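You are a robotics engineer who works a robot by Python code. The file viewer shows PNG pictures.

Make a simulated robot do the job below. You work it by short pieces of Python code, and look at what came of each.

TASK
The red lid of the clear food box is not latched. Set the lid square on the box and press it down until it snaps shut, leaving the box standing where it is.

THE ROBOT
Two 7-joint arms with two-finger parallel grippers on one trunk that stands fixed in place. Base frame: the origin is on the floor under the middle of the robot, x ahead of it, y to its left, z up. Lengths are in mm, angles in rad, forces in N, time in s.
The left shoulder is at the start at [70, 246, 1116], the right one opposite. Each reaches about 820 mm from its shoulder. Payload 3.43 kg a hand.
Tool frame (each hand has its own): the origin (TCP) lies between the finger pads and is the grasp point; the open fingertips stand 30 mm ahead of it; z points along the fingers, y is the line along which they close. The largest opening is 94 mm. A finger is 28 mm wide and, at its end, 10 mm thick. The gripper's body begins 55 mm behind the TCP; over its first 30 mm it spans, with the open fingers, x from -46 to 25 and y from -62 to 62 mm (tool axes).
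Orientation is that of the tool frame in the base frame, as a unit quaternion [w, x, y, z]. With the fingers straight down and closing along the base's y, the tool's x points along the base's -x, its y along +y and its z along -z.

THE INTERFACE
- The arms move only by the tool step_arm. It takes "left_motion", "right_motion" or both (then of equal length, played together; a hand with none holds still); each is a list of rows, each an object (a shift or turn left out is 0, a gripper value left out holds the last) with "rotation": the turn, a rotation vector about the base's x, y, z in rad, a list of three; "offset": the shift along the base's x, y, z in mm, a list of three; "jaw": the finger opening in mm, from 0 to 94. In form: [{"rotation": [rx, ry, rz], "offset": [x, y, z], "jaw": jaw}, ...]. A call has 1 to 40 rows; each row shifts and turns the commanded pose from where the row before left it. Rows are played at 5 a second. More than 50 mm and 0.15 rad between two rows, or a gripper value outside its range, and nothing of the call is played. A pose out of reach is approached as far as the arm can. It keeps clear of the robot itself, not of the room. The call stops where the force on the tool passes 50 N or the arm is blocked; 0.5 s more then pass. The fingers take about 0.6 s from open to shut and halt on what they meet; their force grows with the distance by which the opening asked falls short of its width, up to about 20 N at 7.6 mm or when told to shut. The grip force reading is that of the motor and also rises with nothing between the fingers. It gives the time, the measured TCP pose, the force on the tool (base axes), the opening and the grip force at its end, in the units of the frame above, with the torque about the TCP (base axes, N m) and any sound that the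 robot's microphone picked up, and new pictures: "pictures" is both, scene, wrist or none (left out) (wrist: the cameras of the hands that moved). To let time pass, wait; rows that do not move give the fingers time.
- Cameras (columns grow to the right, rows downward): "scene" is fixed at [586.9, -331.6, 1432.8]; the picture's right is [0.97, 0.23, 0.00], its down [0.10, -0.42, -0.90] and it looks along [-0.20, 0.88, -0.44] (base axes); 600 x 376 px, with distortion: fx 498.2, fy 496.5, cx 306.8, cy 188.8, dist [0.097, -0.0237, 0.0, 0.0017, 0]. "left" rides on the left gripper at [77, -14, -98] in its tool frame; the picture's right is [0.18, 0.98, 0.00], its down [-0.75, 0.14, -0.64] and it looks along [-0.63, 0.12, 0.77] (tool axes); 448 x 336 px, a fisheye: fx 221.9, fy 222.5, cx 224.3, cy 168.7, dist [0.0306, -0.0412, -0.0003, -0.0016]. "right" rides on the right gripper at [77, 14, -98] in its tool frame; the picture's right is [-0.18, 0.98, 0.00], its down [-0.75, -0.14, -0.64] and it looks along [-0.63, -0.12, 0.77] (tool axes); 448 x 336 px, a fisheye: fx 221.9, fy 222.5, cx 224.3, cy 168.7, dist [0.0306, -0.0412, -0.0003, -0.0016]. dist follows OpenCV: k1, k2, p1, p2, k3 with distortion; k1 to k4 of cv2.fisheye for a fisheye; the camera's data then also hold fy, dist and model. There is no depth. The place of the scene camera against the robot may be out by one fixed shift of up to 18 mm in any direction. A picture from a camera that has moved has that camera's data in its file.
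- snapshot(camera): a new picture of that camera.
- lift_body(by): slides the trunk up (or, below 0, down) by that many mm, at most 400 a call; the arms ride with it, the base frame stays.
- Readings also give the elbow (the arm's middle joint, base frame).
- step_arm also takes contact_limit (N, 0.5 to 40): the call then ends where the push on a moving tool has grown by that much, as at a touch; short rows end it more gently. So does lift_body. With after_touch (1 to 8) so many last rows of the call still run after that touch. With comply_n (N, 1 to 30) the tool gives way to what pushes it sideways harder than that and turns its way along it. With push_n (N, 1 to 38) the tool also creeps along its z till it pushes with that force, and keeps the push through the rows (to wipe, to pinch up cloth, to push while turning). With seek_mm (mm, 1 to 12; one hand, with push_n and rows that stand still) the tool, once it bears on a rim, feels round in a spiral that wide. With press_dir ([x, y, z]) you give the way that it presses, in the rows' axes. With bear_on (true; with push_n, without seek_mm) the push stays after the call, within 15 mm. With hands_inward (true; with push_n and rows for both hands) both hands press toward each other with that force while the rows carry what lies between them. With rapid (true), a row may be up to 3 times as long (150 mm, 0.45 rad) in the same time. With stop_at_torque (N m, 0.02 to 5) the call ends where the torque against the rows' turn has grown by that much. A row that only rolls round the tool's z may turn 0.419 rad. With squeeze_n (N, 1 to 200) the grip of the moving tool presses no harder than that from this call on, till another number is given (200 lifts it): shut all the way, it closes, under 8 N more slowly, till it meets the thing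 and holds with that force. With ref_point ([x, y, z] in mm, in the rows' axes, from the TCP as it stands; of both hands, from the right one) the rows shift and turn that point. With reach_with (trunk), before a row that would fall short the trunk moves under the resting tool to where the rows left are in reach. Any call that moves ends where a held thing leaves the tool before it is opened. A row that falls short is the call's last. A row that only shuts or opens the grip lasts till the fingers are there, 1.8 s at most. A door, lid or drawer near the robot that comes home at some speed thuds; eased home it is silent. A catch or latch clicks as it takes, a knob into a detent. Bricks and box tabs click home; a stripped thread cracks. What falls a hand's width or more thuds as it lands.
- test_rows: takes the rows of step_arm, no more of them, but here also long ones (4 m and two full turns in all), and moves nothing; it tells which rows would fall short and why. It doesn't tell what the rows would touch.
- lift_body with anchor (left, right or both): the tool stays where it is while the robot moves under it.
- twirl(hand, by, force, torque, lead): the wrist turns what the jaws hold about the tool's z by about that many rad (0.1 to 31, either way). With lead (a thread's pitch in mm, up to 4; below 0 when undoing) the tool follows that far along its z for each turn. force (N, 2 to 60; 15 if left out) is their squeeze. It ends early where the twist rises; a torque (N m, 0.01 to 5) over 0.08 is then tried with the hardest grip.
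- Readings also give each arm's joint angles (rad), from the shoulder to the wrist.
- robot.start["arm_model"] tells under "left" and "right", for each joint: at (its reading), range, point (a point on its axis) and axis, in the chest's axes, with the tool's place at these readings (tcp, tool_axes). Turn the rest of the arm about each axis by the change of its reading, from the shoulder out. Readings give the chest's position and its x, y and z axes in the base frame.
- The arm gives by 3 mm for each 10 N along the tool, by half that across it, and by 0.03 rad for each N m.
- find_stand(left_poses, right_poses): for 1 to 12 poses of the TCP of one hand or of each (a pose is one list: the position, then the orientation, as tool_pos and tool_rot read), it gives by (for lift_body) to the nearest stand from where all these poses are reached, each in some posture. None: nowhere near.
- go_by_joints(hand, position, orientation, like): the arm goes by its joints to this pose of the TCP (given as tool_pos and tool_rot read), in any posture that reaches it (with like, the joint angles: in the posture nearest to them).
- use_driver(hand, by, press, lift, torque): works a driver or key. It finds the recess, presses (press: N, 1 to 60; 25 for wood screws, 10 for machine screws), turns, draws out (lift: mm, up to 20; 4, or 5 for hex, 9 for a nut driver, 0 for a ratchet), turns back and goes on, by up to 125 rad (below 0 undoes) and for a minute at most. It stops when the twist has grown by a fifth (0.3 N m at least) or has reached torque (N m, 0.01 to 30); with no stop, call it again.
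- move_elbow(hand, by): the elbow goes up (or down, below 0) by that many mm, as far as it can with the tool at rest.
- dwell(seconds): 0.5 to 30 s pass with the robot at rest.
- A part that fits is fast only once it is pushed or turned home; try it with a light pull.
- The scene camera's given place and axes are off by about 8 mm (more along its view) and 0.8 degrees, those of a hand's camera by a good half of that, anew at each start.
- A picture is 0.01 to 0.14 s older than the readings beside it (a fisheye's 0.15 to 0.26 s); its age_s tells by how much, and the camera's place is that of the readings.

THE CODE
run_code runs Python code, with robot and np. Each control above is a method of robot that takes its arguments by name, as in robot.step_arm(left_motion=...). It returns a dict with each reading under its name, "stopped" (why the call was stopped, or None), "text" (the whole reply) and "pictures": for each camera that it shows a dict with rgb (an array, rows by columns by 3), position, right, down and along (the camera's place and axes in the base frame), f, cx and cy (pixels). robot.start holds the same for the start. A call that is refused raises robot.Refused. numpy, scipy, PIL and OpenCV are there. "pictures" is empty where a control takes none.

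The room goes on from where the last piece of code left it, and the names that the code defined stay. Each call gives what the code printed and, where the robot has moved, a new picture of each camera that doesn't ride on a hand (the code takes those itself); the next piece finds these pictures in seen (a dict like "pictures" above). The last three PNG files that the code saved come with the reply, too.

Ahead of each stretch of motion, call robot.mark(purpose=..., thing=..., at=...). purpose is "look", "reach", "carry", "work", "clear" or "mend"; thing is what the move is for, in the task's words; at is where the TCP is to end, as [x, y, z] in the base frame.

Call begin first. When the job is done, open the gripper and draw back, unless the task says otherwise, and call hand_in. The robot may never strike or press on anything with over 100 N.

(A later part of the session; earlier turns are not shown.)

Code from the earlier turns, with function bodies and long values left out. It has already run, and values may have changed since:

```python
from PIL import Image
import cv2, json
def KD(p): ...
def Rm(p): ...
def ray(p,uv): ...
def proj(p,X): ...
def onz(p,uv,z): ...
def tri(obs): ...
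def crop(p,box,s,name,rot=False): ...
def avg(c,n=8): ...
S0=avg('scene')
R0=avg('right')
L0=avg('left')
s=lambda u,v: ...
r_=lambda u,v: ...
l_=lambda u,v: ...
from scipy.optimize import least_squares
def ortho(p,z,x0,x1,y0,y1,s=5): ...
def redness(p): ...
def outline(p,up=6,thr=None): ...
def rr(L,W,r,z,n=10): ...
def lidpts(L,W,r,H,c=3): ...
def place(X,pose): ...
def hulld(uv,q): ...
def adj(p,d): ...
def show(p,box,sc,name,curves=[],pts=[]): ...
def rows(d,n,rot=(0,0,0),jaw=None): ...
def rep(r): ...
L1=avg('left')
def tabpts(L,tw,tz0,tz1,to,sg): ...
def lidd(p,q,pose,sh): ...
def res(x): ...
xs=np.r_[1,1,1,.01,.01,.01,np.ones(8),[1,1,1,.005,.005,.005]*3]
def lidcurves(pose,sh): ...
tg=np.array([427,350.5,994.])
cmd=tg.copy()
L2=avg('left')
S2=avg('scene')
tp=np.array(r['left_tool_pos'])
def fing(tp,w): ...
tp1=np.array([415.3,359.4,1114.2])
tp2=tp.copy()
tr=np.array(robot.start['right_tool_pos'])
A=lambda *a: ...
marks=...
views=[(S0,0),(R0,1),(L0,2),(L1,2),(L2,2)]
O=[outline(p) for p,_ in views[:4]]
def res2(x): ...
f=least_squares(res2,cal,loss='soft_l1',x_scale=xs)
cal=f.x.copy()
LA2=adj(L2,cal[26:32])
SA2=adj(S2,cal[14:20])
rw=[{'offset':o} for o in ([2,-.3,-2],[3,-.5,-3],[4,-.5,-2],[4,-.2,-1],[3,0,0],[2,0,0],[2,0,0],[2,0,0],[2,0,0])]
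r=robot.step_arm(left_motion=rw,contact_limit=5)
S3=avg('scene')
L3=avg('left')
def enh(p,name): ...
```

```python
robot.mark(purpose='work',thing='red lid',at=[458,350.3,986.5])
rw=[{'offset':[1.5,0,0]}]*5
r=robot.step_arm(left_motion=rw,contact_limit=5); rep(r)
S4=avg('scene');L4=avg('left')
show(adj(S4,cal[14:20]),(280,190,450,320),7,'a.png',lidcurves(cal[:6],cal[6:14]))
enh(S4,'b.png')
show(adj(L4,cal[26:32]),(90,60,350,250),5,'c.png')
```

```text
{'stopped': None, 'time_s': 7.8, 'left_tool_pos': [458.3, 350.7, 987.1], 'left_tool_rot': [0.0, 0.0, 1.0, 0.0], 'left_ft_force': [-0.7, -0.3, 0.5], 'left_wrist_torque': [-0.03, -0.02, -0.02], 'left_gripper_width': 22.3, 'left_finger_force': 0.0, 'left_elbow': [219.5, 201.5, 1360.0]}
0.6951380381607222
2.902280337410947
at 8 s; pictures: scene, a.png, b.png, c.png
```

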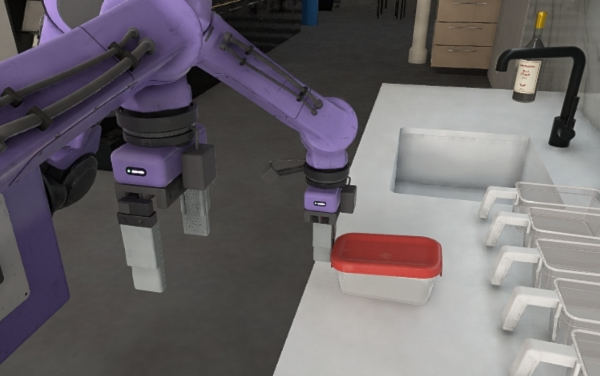

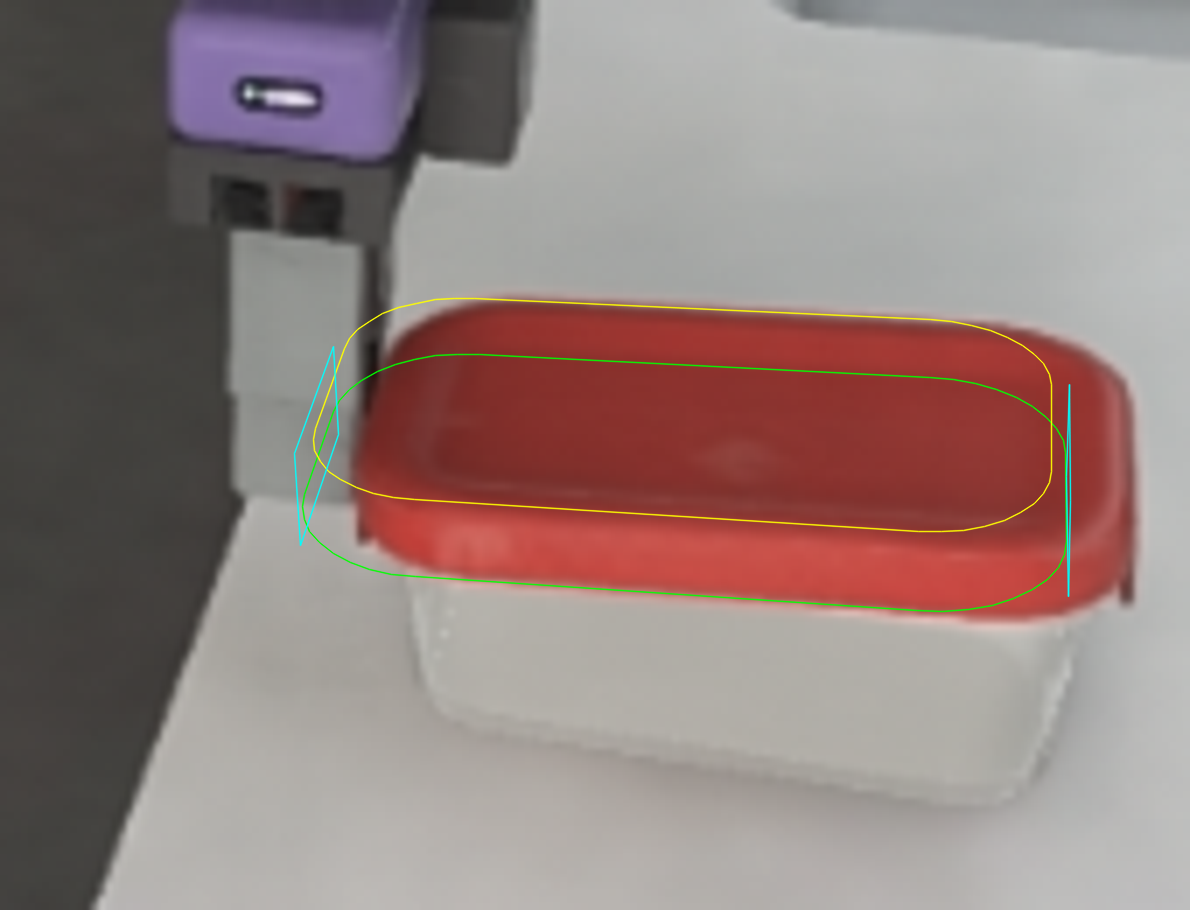

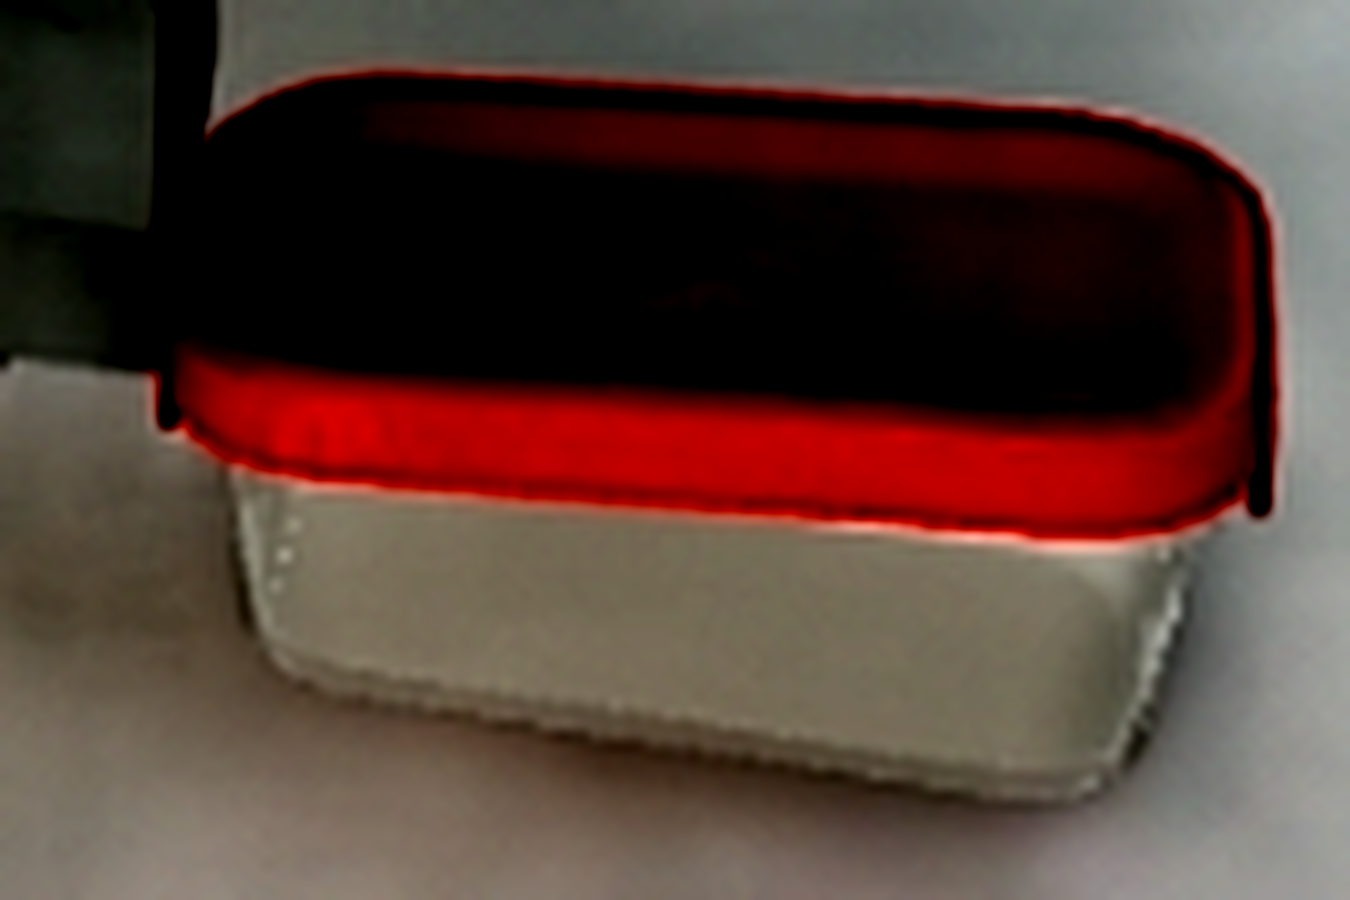

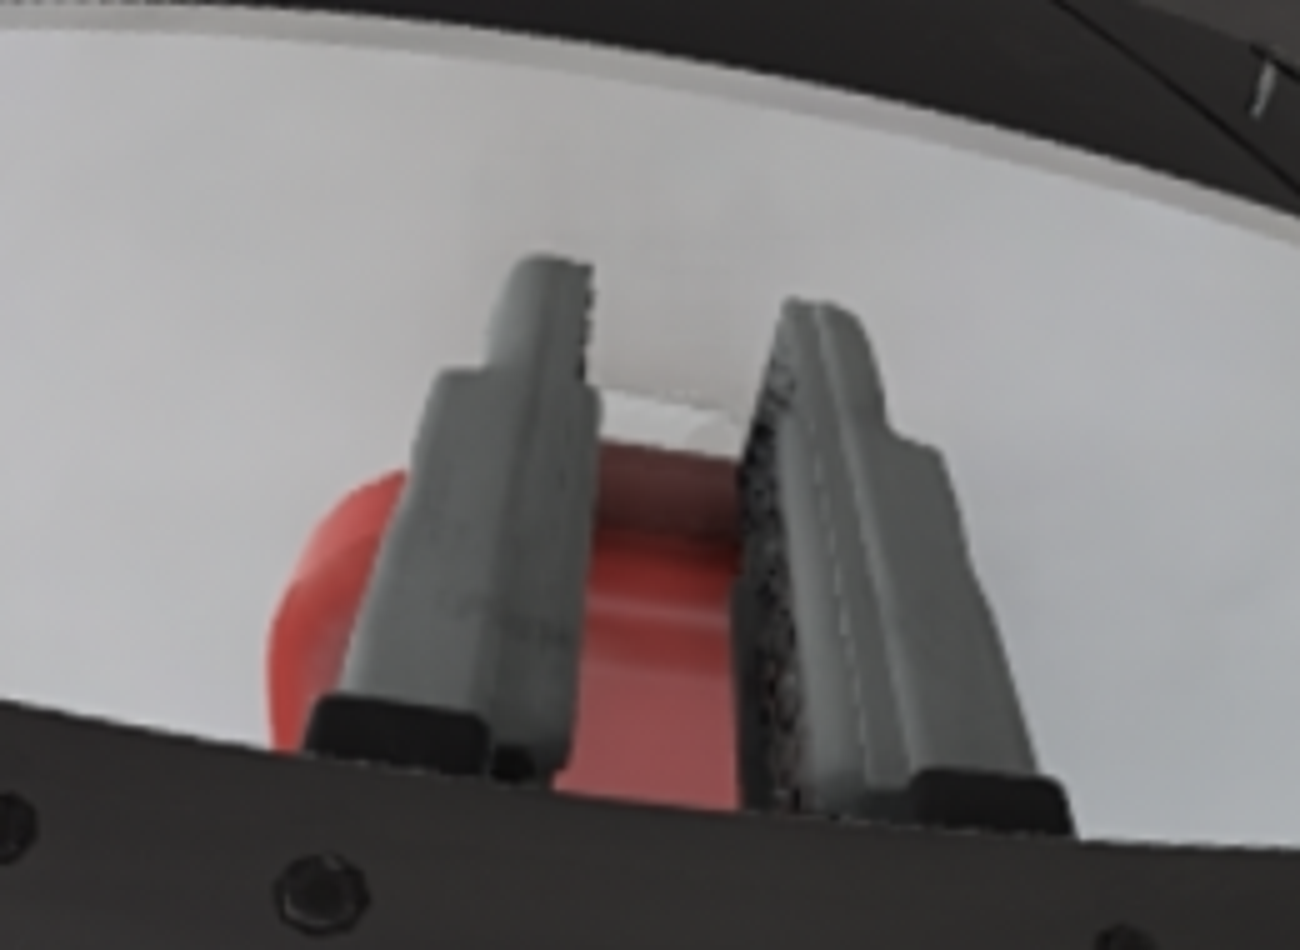

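```python
R4=avg('right',16)
def fitlid(vs,p0,prior=None):
    def rs(x):
        o=[lidd(p,q,x,cal[6:14])/.4 for p,q in vs]
        o.append((x-p0)/np.array([20,5,20,.05,.1,.05]))
        return np.concatenate(o)
    g=least_squares(rs,p0,loss='soft_l1',x_scale=[1,1,1,.01,.01,.01]); return g.x
cs=lambda p:adj(p,cal[14:20]);cr=lambda p:adj(p,cal[20:26]);cl=lambda p:adj(p,cal[26:32])
print(fitlid([(cs(S0),outline(S0)),(cr(R0),outline(R0))],cal[:6]))
p4=fitlid([(cs(S4),outline(S4)),(cr(R4),outline(R4))],cal[:6]+[14,0,0,0,0,0]);print(p4)
def enh2(p,box,sc,name,lo,g):
    a=p['rgb'][box[1]:box[3],box[0]:box[2]].astype(np.float32)
    a=cv2.resize(a,None,fx=sc,fy=sc,interpolation=cv2.INTER_CUBIC)
    Image.fromarray(np.clip((a-lo)*g,0,255).astype(np.uint8)).save(name)
enh2(R4,(350,100,440,200),10,'a.png',150,3.5)
enh2(R0,(350,100,440,200),10,'b.png',160,4)
L4=avg('left',24)
enh2(L4,(120,110,300,230),7,'c.png',130,4)
```

```text
4.7642999802799215
[545.003 350.261 979.409  -0.02   -0.072   0.009]
[558.776 348.579 981.161  -0.024  -0.066   0.004]
4.701670783731556
at 8 s; pictures: a.png, b.png, c.png
```

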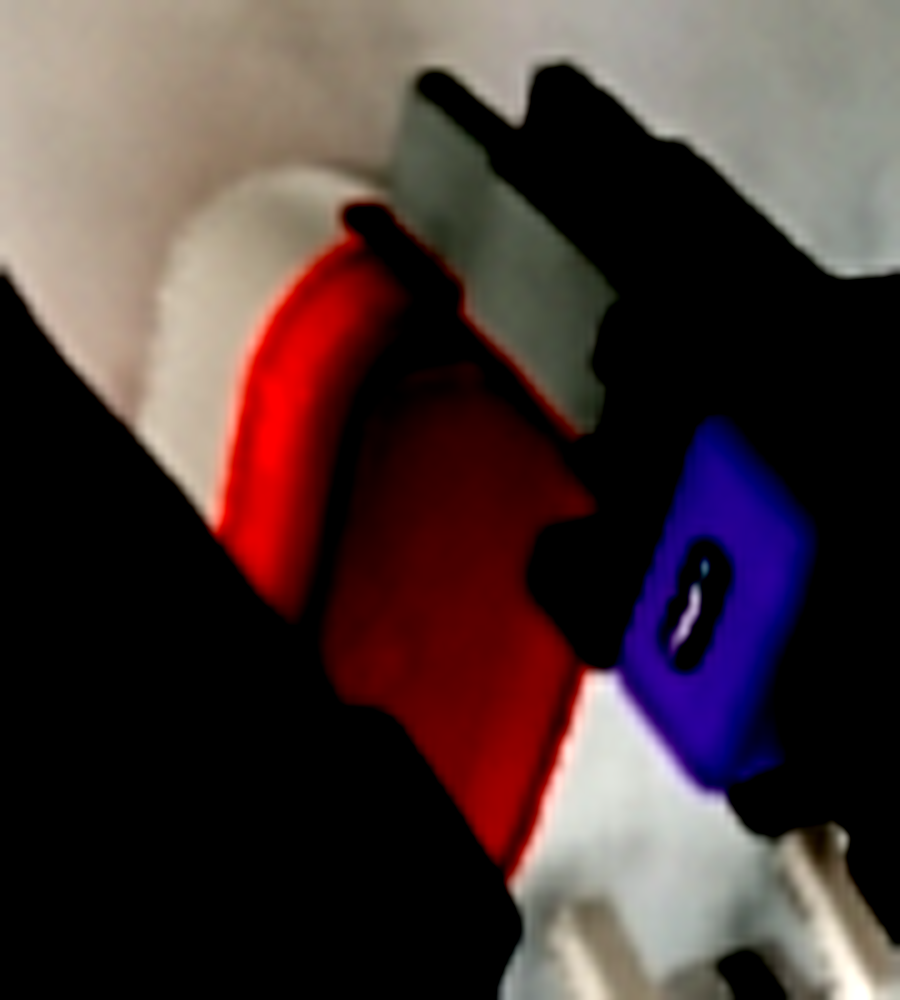

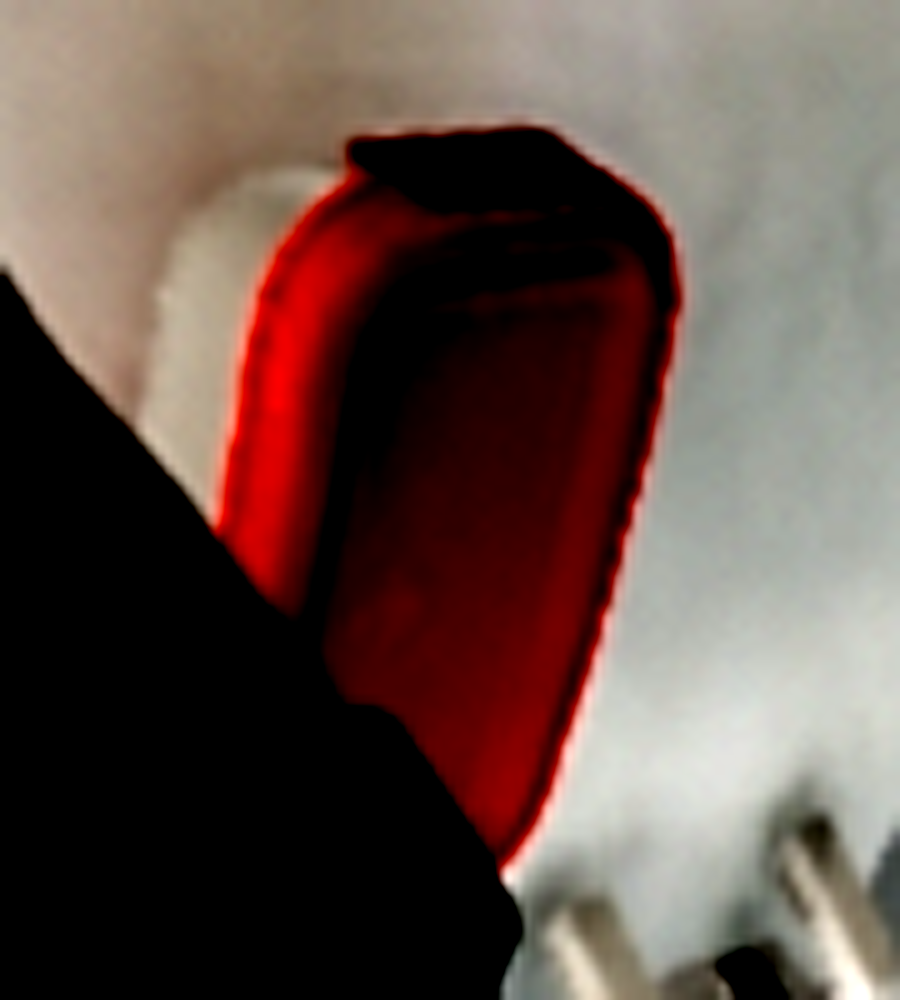

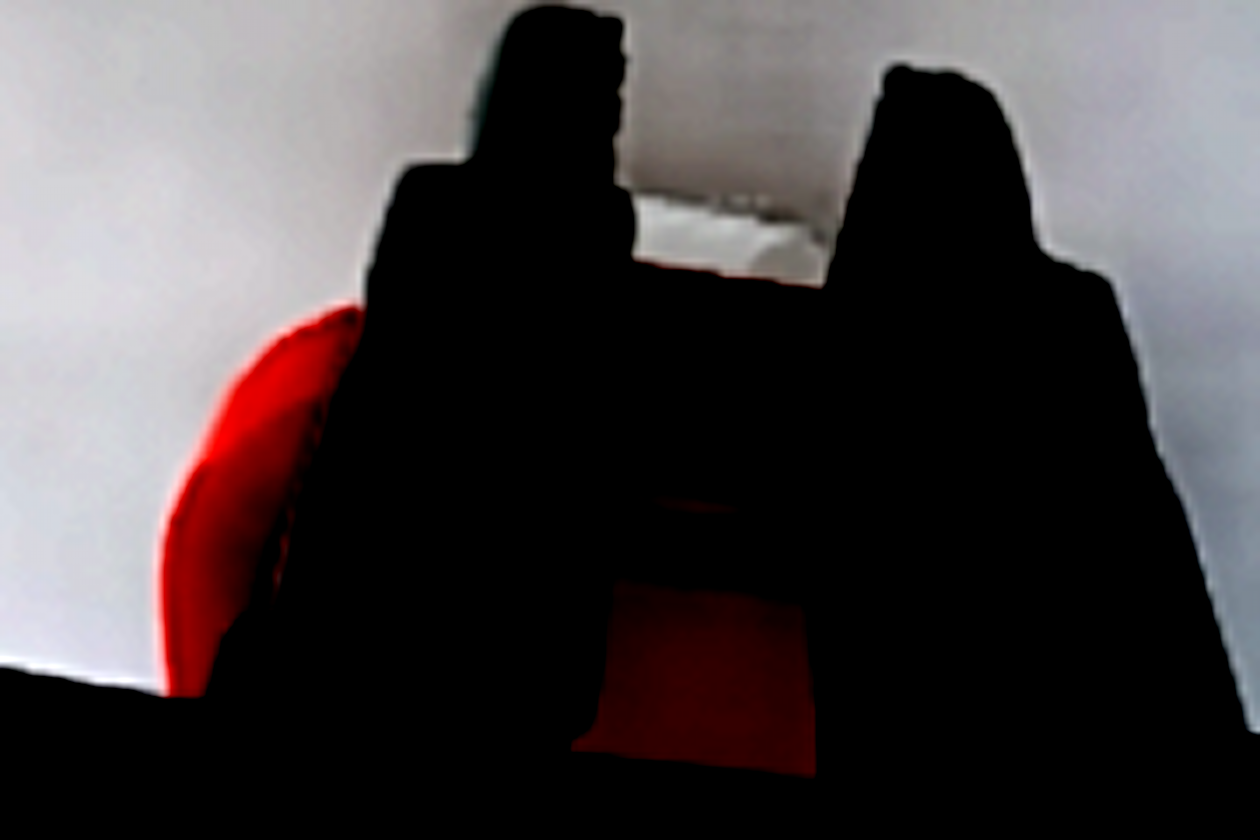

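```python
qs=A((228,475),(238,545),(250,620),(265,660),(300,688),(350,702),(500,725),(700,757),(900,787),(1000,800),(1060,800),(1100,785),(1130,750),(1160,680),(1182,610),(1195,550))/10+A(315,225)-.5
qr=A((140,410),(152,340),(162,280),(178,230),(215,192),(260,171),(310,167),(350,178),(380,195))/10+A(350,100)-.5
ql=A((640,195),(700,204),(760,215),(815,235))/7+A(120,110)-.5
def boxpts(b):
    x,y,z,yaw,L,W,r,t=b
    X=np.vstack([rr(L-6,W-6,r-3,0),rr(L,W,r,4),rr(L+2*t,W+2*t,r+t*.7,55)])
    return place(X,A(x,y,z,0,0,yaw))
for yp in [None,344,350,356]:
    def rb(b):
        X=boxpts(b)
        return np.concatenate([hulld(proj(p,X),q)/.5 for p,q in[(cs(S4),qs),(cr(R4),qr),(cl(L4),ql)]]+[[(b[4]-b[5]-71)/3,(b[1]-350)/30 if yp is None else (b[1]-yp)*10]])
    g=least_squares(rb,A(560,350,900,0,135,65,20,8));print(g.x,g.cost)
    if yp is None: B=g.x;print(np.sqrt(np.diag(np.linalg.inv(g.jac.T@g.jac))))
X=boxpts(B)
show(cs(S4),(310,220,450,320),9,'a.png',[(X[:40],(0,0,255)),(X[-40:],(0,0,255))]+lidcurves(p4,cal[6:14]))
rim=place(rr(162,91,27,0),A(B[0],B[1],965,0,0,B[3]))
show(cs(S0),(400,235,450,295),18,'b.png',[(rim,(0,0,255))])
enh2(S0,(400,235,450,295),18,'c.png',130,3)
for z in [890,900,910,920]:
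    print(z,onz(cs(S0),[[381,84],[272,375]],z)[:,0],onz(cr(R0),[[200,109],[290,94],[400,89]],z)[:,0],onz(cl(L0),[[50,97],[200,110],[400,157]],z)[:,0],onz(cl(L1),[[100,68.5],[224,82]],z)[:,0],onz(cl(L2),[[90+650/5,60+243/5]],z)[:,0])
```

```text
[560.638 344.753 905.455  -0.003 140.453  64.354  19.087   7.37 ] 15.249925054961274
[0.278 0.707 0.944 0.01  1.221 2.259 1.856 0.967]
[560.493 344.019 906.025  -0.009 140.79   64.271  18.884   7.068] 15.952517551729398
[560.809 349.989 905.662  -0.015 140.071  74.348  16.902   7.182] 23.62028492812178
[561.048 355.969 904.401  -0.011 139.219  82.587  15.05    7.474] 36.27145498876755
890 [430.369 429.144] [435.214 434.542 439.332] [441.862 440.293 443.81 ] [439.624 440.305] [443.049]
900 [433.332 432.129] [430.926 430.274 434.927] [437.157 435.628 439.055] [436.594 437.254] [438.637]
910 [436.294 435.115] [426.639 426.006 430.523] [432.452 430.964 434.301] [433.564 434.202] [434.224]
920 [439.256 438.101] [422.352 421.738 426.119] [427.747 426.299 429.547] [430.534 431.151] [429.811]
at 8 s; pictures: a.png, b.png, c.png
```

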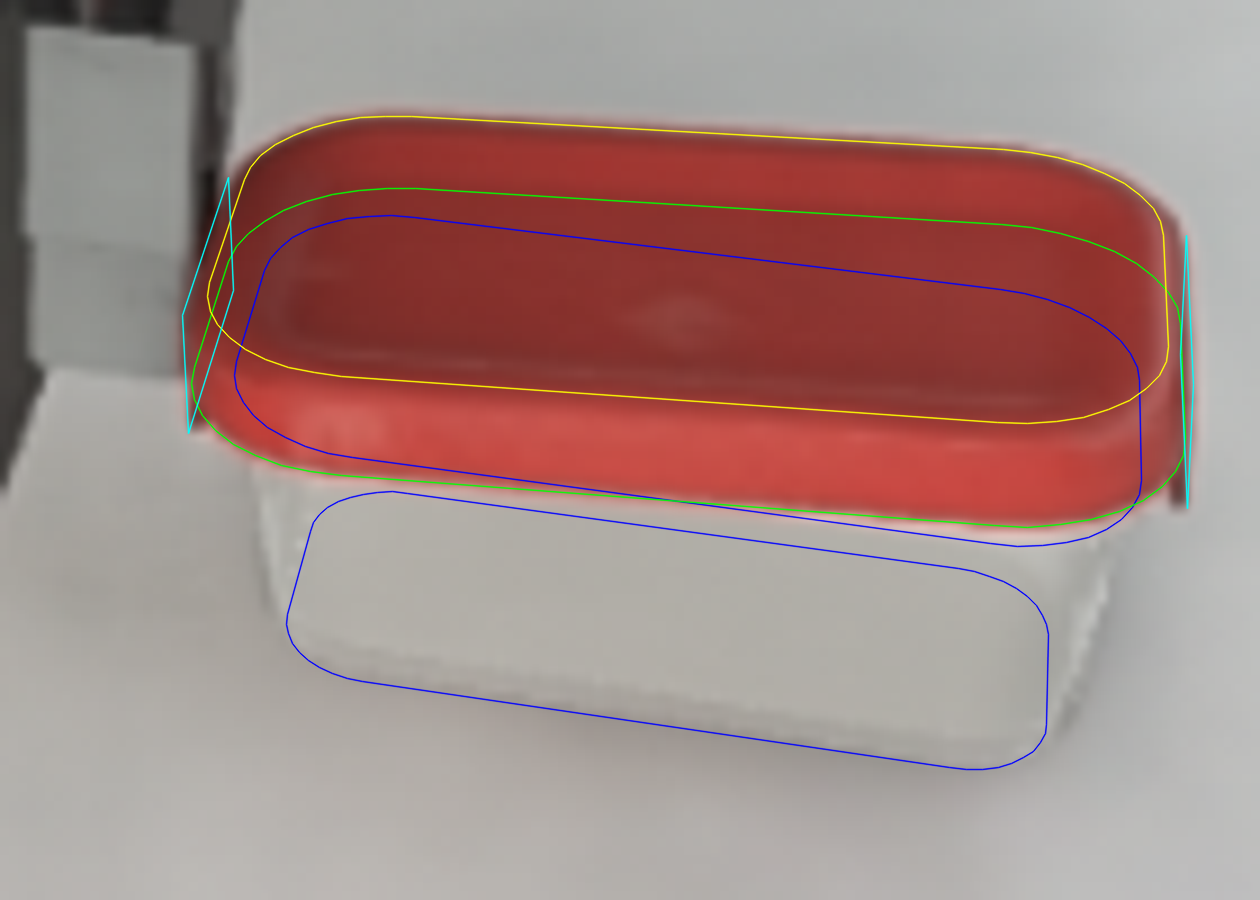

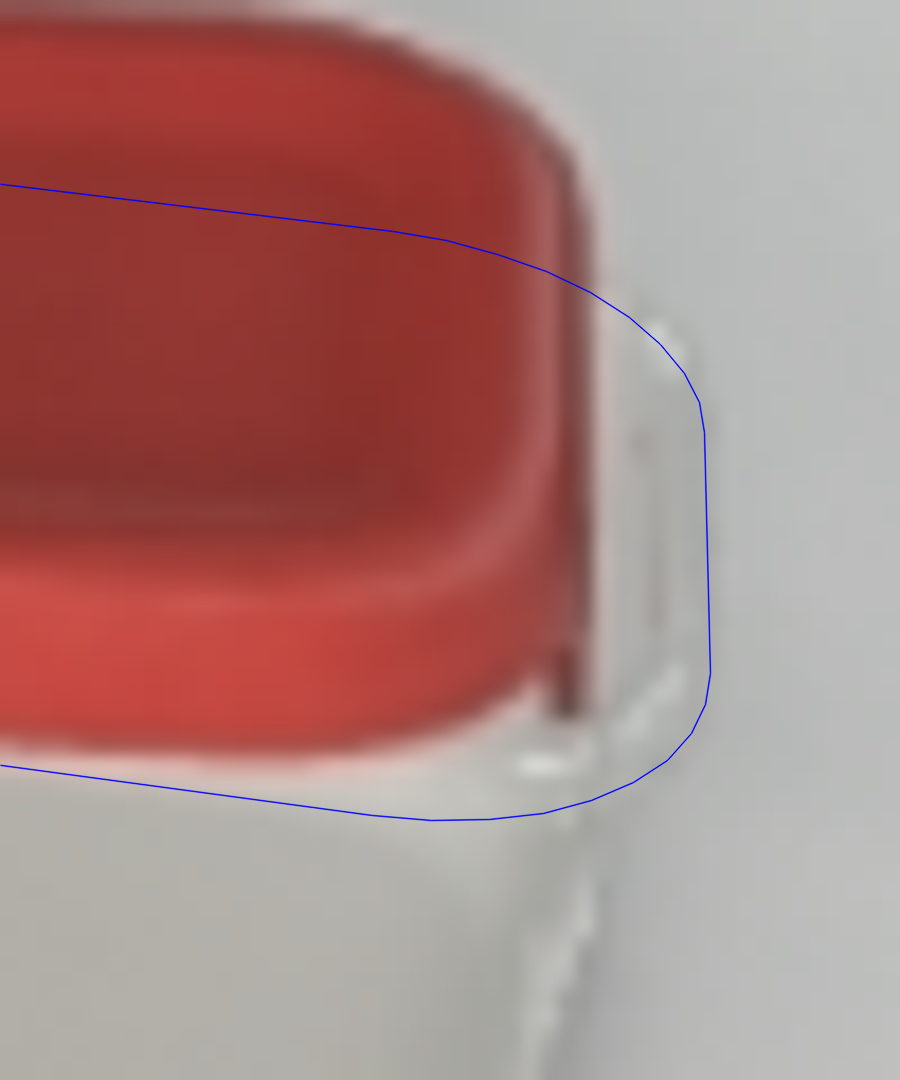

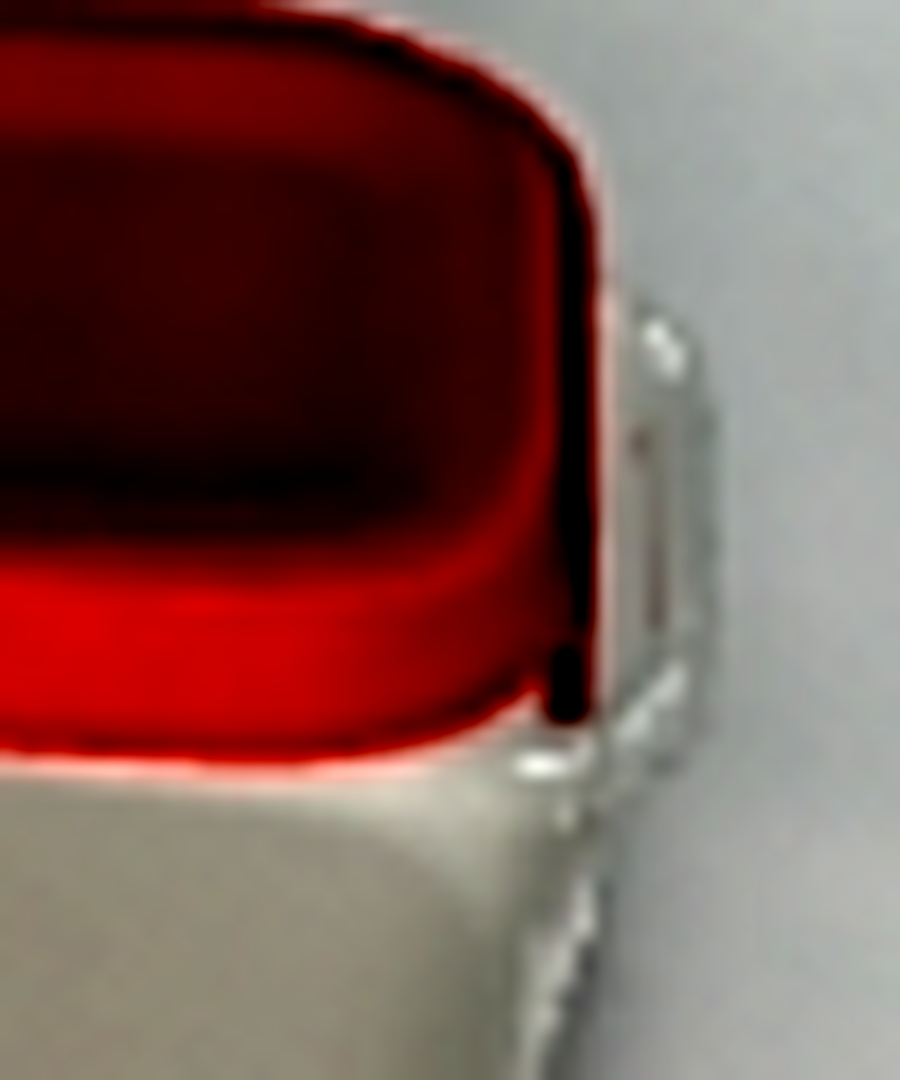

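```python
robot.mark(purpose='work',thing='red lid',at=[461,350.5,987])
r=robot.step_arm(left_motion=[{'offset':[.9,0,0]}]*3,contact_limit=5); rep(r)
S5=avg('scene');L5=avg('left');R5=avg('right',16)
p5=fitlid([(cs(S5),outline(S5)),(cr(R5),outline(R5))],p4);print(p5)
show(cs(S5),(310,220,450,320),9,'a.png',[(X[:40],(0,0,255))]+lidcurves(p4,cal[6:14]))
enh(S5,'b.png')
show(cl(L5),(90,60,350,250),5,'c.png')
```

```text
{'stopped': None, 'time_s': 8.9, 'left_tool_pos': [461.2, 350.8, 986.1], 'left_tool_rot': [0.0, 0.0, 1.0, 0.0], 'left_ft_force': [-0.9, -0.7, 0.4], 'left_wrist_torque': [-0.06, 0.03, -0.03], 'left_gripper_width': 22.3, 'left_finger_force': 0.6, 'left_elbow': [225.4, 200.8, 1357.9]}
0.6954079079907534
4.068580410057568
4.2946421493460045
[562.304 347.55  977.386  -0.023   0.008  -0.002]
at 9 s; pictures: scene, a.png, b.png, c.png
```

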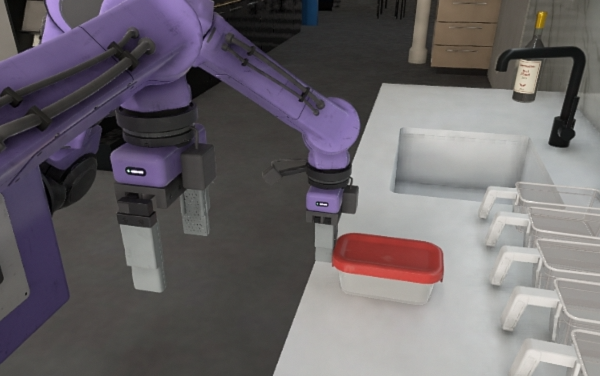

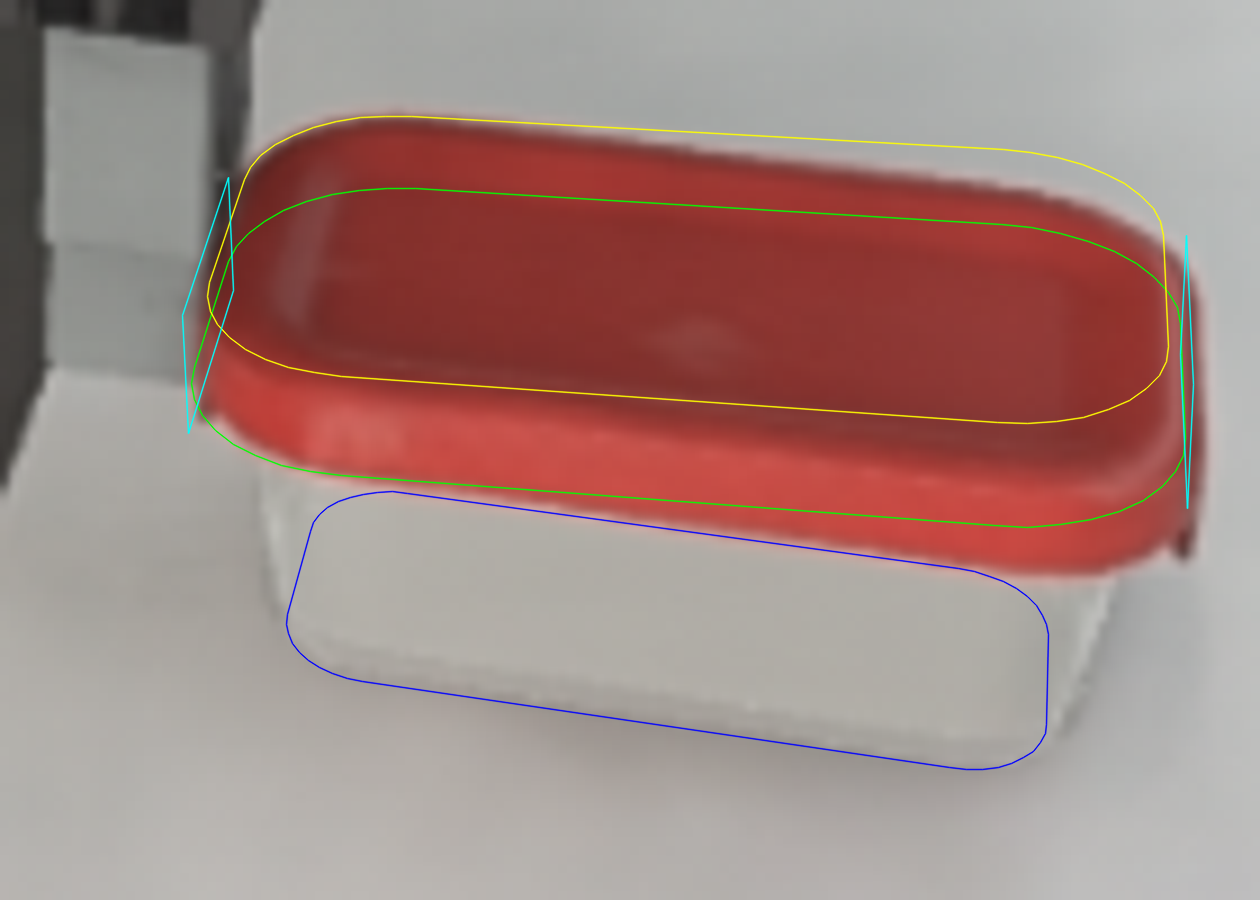

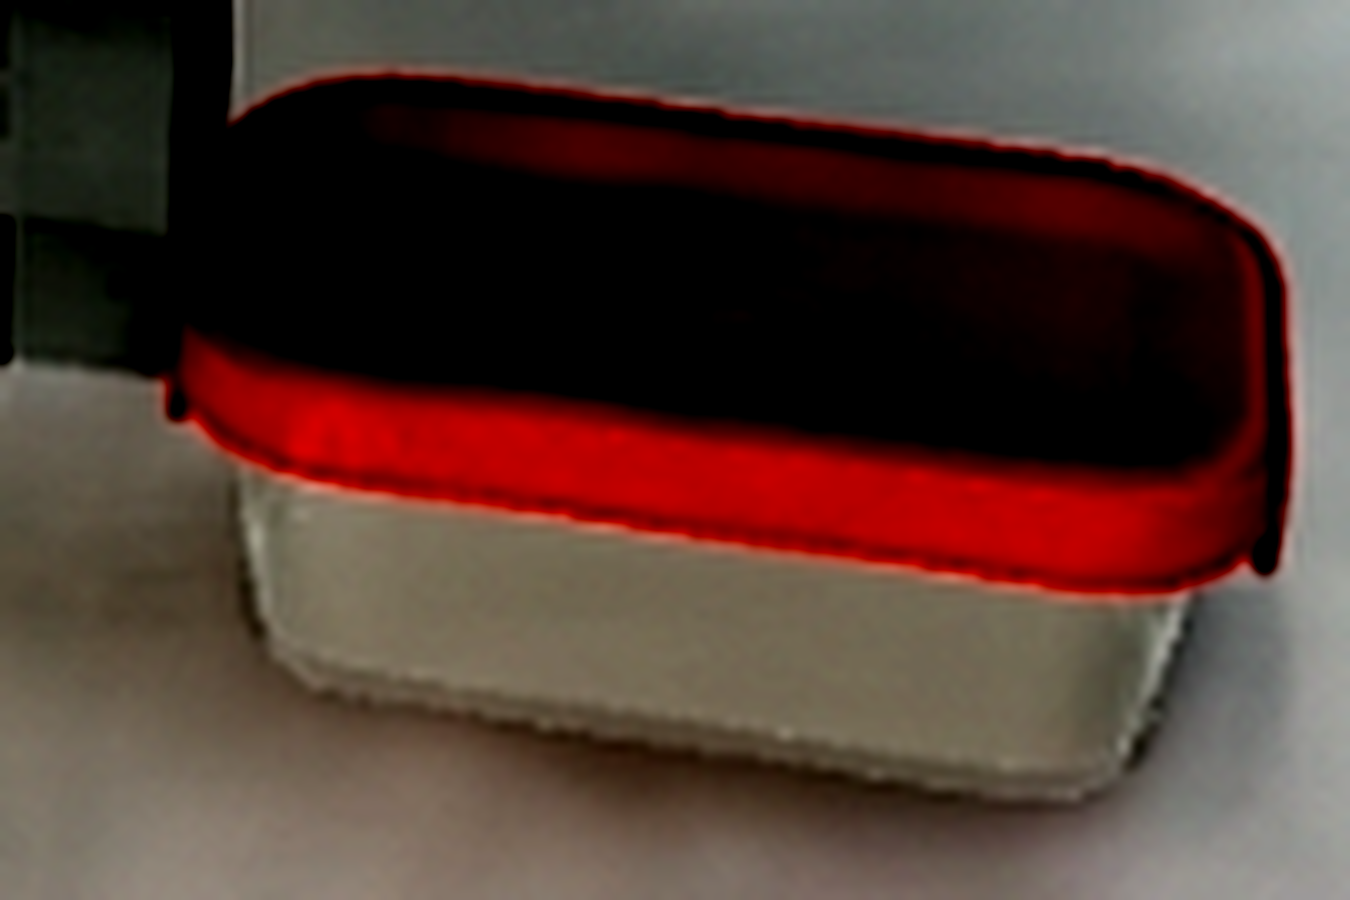

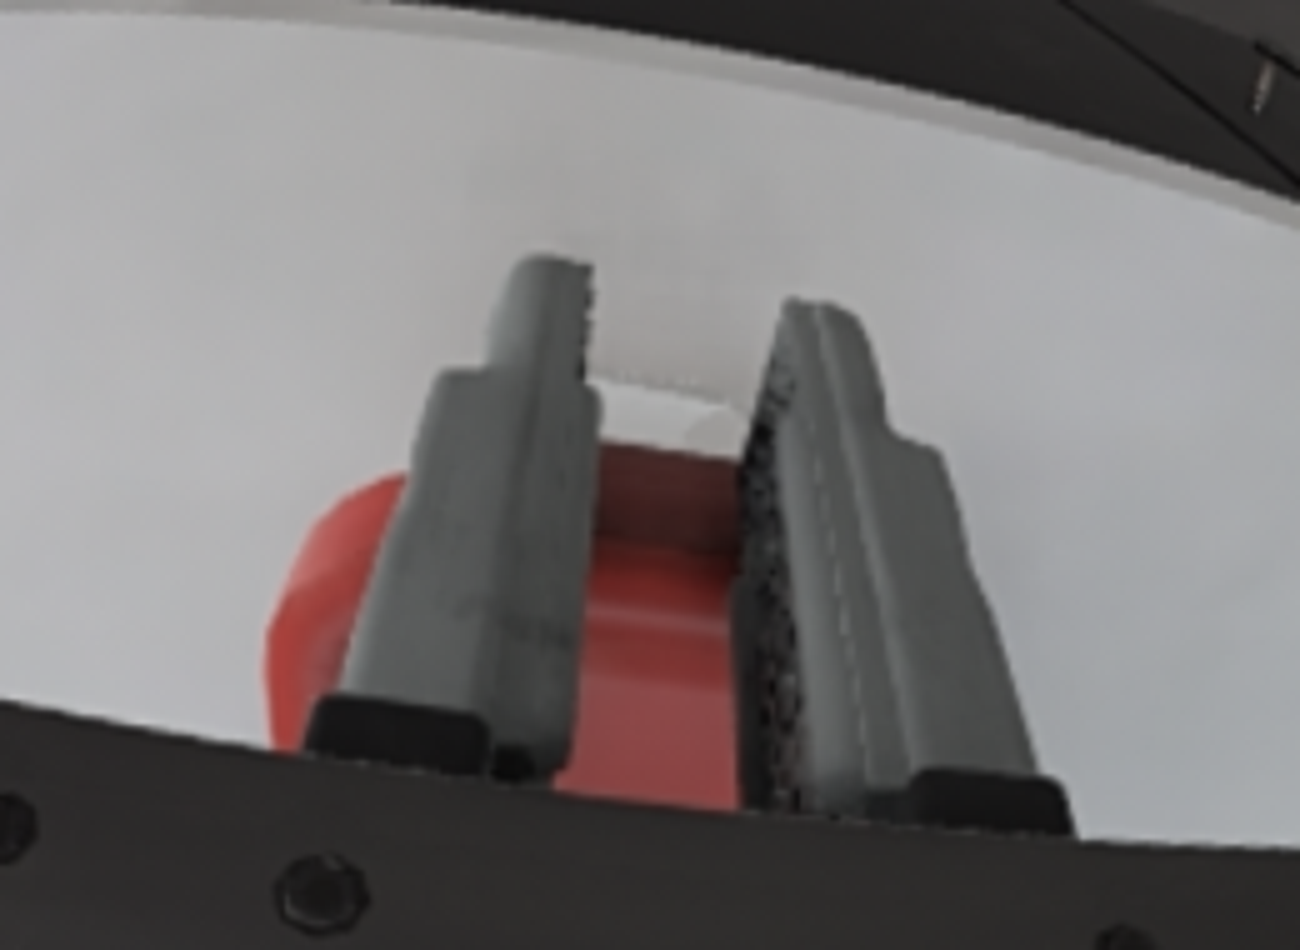

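```python
robot.mark(purpose='reach',thing='red lid',at=[562,348.5,1000])
offs=[[-3,0,1],[-4,0,10],[0,0,18],[8,0,13],[24,-.5,4],[33,-1,0],[27,-.7,-3],[14,0,-6],[2,0,-7]]
r=robot.step_arm(left_motion=[{'offset':o} for o in offs]); rep(r)
S6=avg('scene');L6=avg('left')
r=robot.step_arm(left_motion=[{'offset':[0,0,-3]}]*12,contact_limit=4); rep(r); print(r['text'])
S7=avg('scene');L7=avg('left')
show(cs(S6),(310,200,460,320),8,'a.png',lidcurves(p5,cal[6:14]))
show(cs(S7),(310,200,460,320),8,'b.png',lidcurves(p5,cal[6:14]))
show(cl(L7),(60,0,400,250),4,'c.png',lidcurves(p5,cal[6:14]))
```

```text
{'stopped': None, 'time_s': 11.2, 'left_tool_pos': [562.5, 347.6, 1017.1], 'left_tool_rot': [0.0, 0.0, 1.0, 0.0], 'left_ft_force': [-0.8, -0.3, 0.4], 'left_wrist_torque': [0.0, -0.02, 0.0], 'left_gripper_width': 22.3, 'left_finger_force': 0.0, 'left_elbow': [274.6, 225.3, 1325.4]}
0.695093212408753
2.344241233131244
{'stopped': "stopped in row 6 (left hand): the force on the tool changed by as much as was asked; the commanded pose now lies on the row's line, as far along as the tool got", 'time_s': 12.9, 'left_tool_pos': [561.5, 349.0, 1005.2], 'left_tool_rot': [0.0, 0.0, 1.0, 0.001], 'left_ft_force': [0.2, 0.0, 0.3], 'left_wrist_torque': [0.04, -0.01, 0.01], 'left_gripper_width': 22.3, 'left_finger_force': 0.2, 'left_elbow': [279.7, 224.5, 1321.9]}
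time_s: 12.9
left_tool_pos: [561.5, 349.0, 1005.2]
left_tool_rot: [0.0, 0.0, 1.0, 0.001]
left_ft_force: [0.2, 0.0, 0.3]
left_wrist_torque: [0.04, -0.01, 0.01]
left_gripper_width: 22.3
left_finger_force: 0.2
left_joint angles: [2.443, -0.117, -0.417, 1.44, 0.759, -1.304, -0.08]
left_elbow: [279.7, 224.5, 1321.9]
right_tool_pos: [352.7, 65.6, 1150.4]
right_tool_rot: [0.0, 0.0, 1.0, 0.0]
right_ft_force: [0.1, 0.4, 0.2]
right_wrist_torque: [0.01, -0.01, -0.02]
right_gripper_width: 94.1
right_finger_force: 0.1
right_joint angles: [2.126, 0.154, 1.681, 1.613, 1.396, 2.135, -2.346]
right_elbow: [318.2, -261.6, 1270.6]
left joints allow a turn about the tool's z of: [4.014, -2.618]
trunk travel left (down, up): [-697.0, 143.0]
chest position: [0.7, 0.2, 1116.8]
chest axes: [[1.0, 0.0, 0.0], [0.0, 1.0, -0.0001], [0.0, 0.0001, 1.0]]
stopped in row 6 (left hand): the force on the tool changed by as much as was asked; the commanded pose now lies on the row's line, as far along as the tool got
0.695206905276337
5.624732366278082
at 13 s; pictures: scene, a.png, b.png, c.png
```

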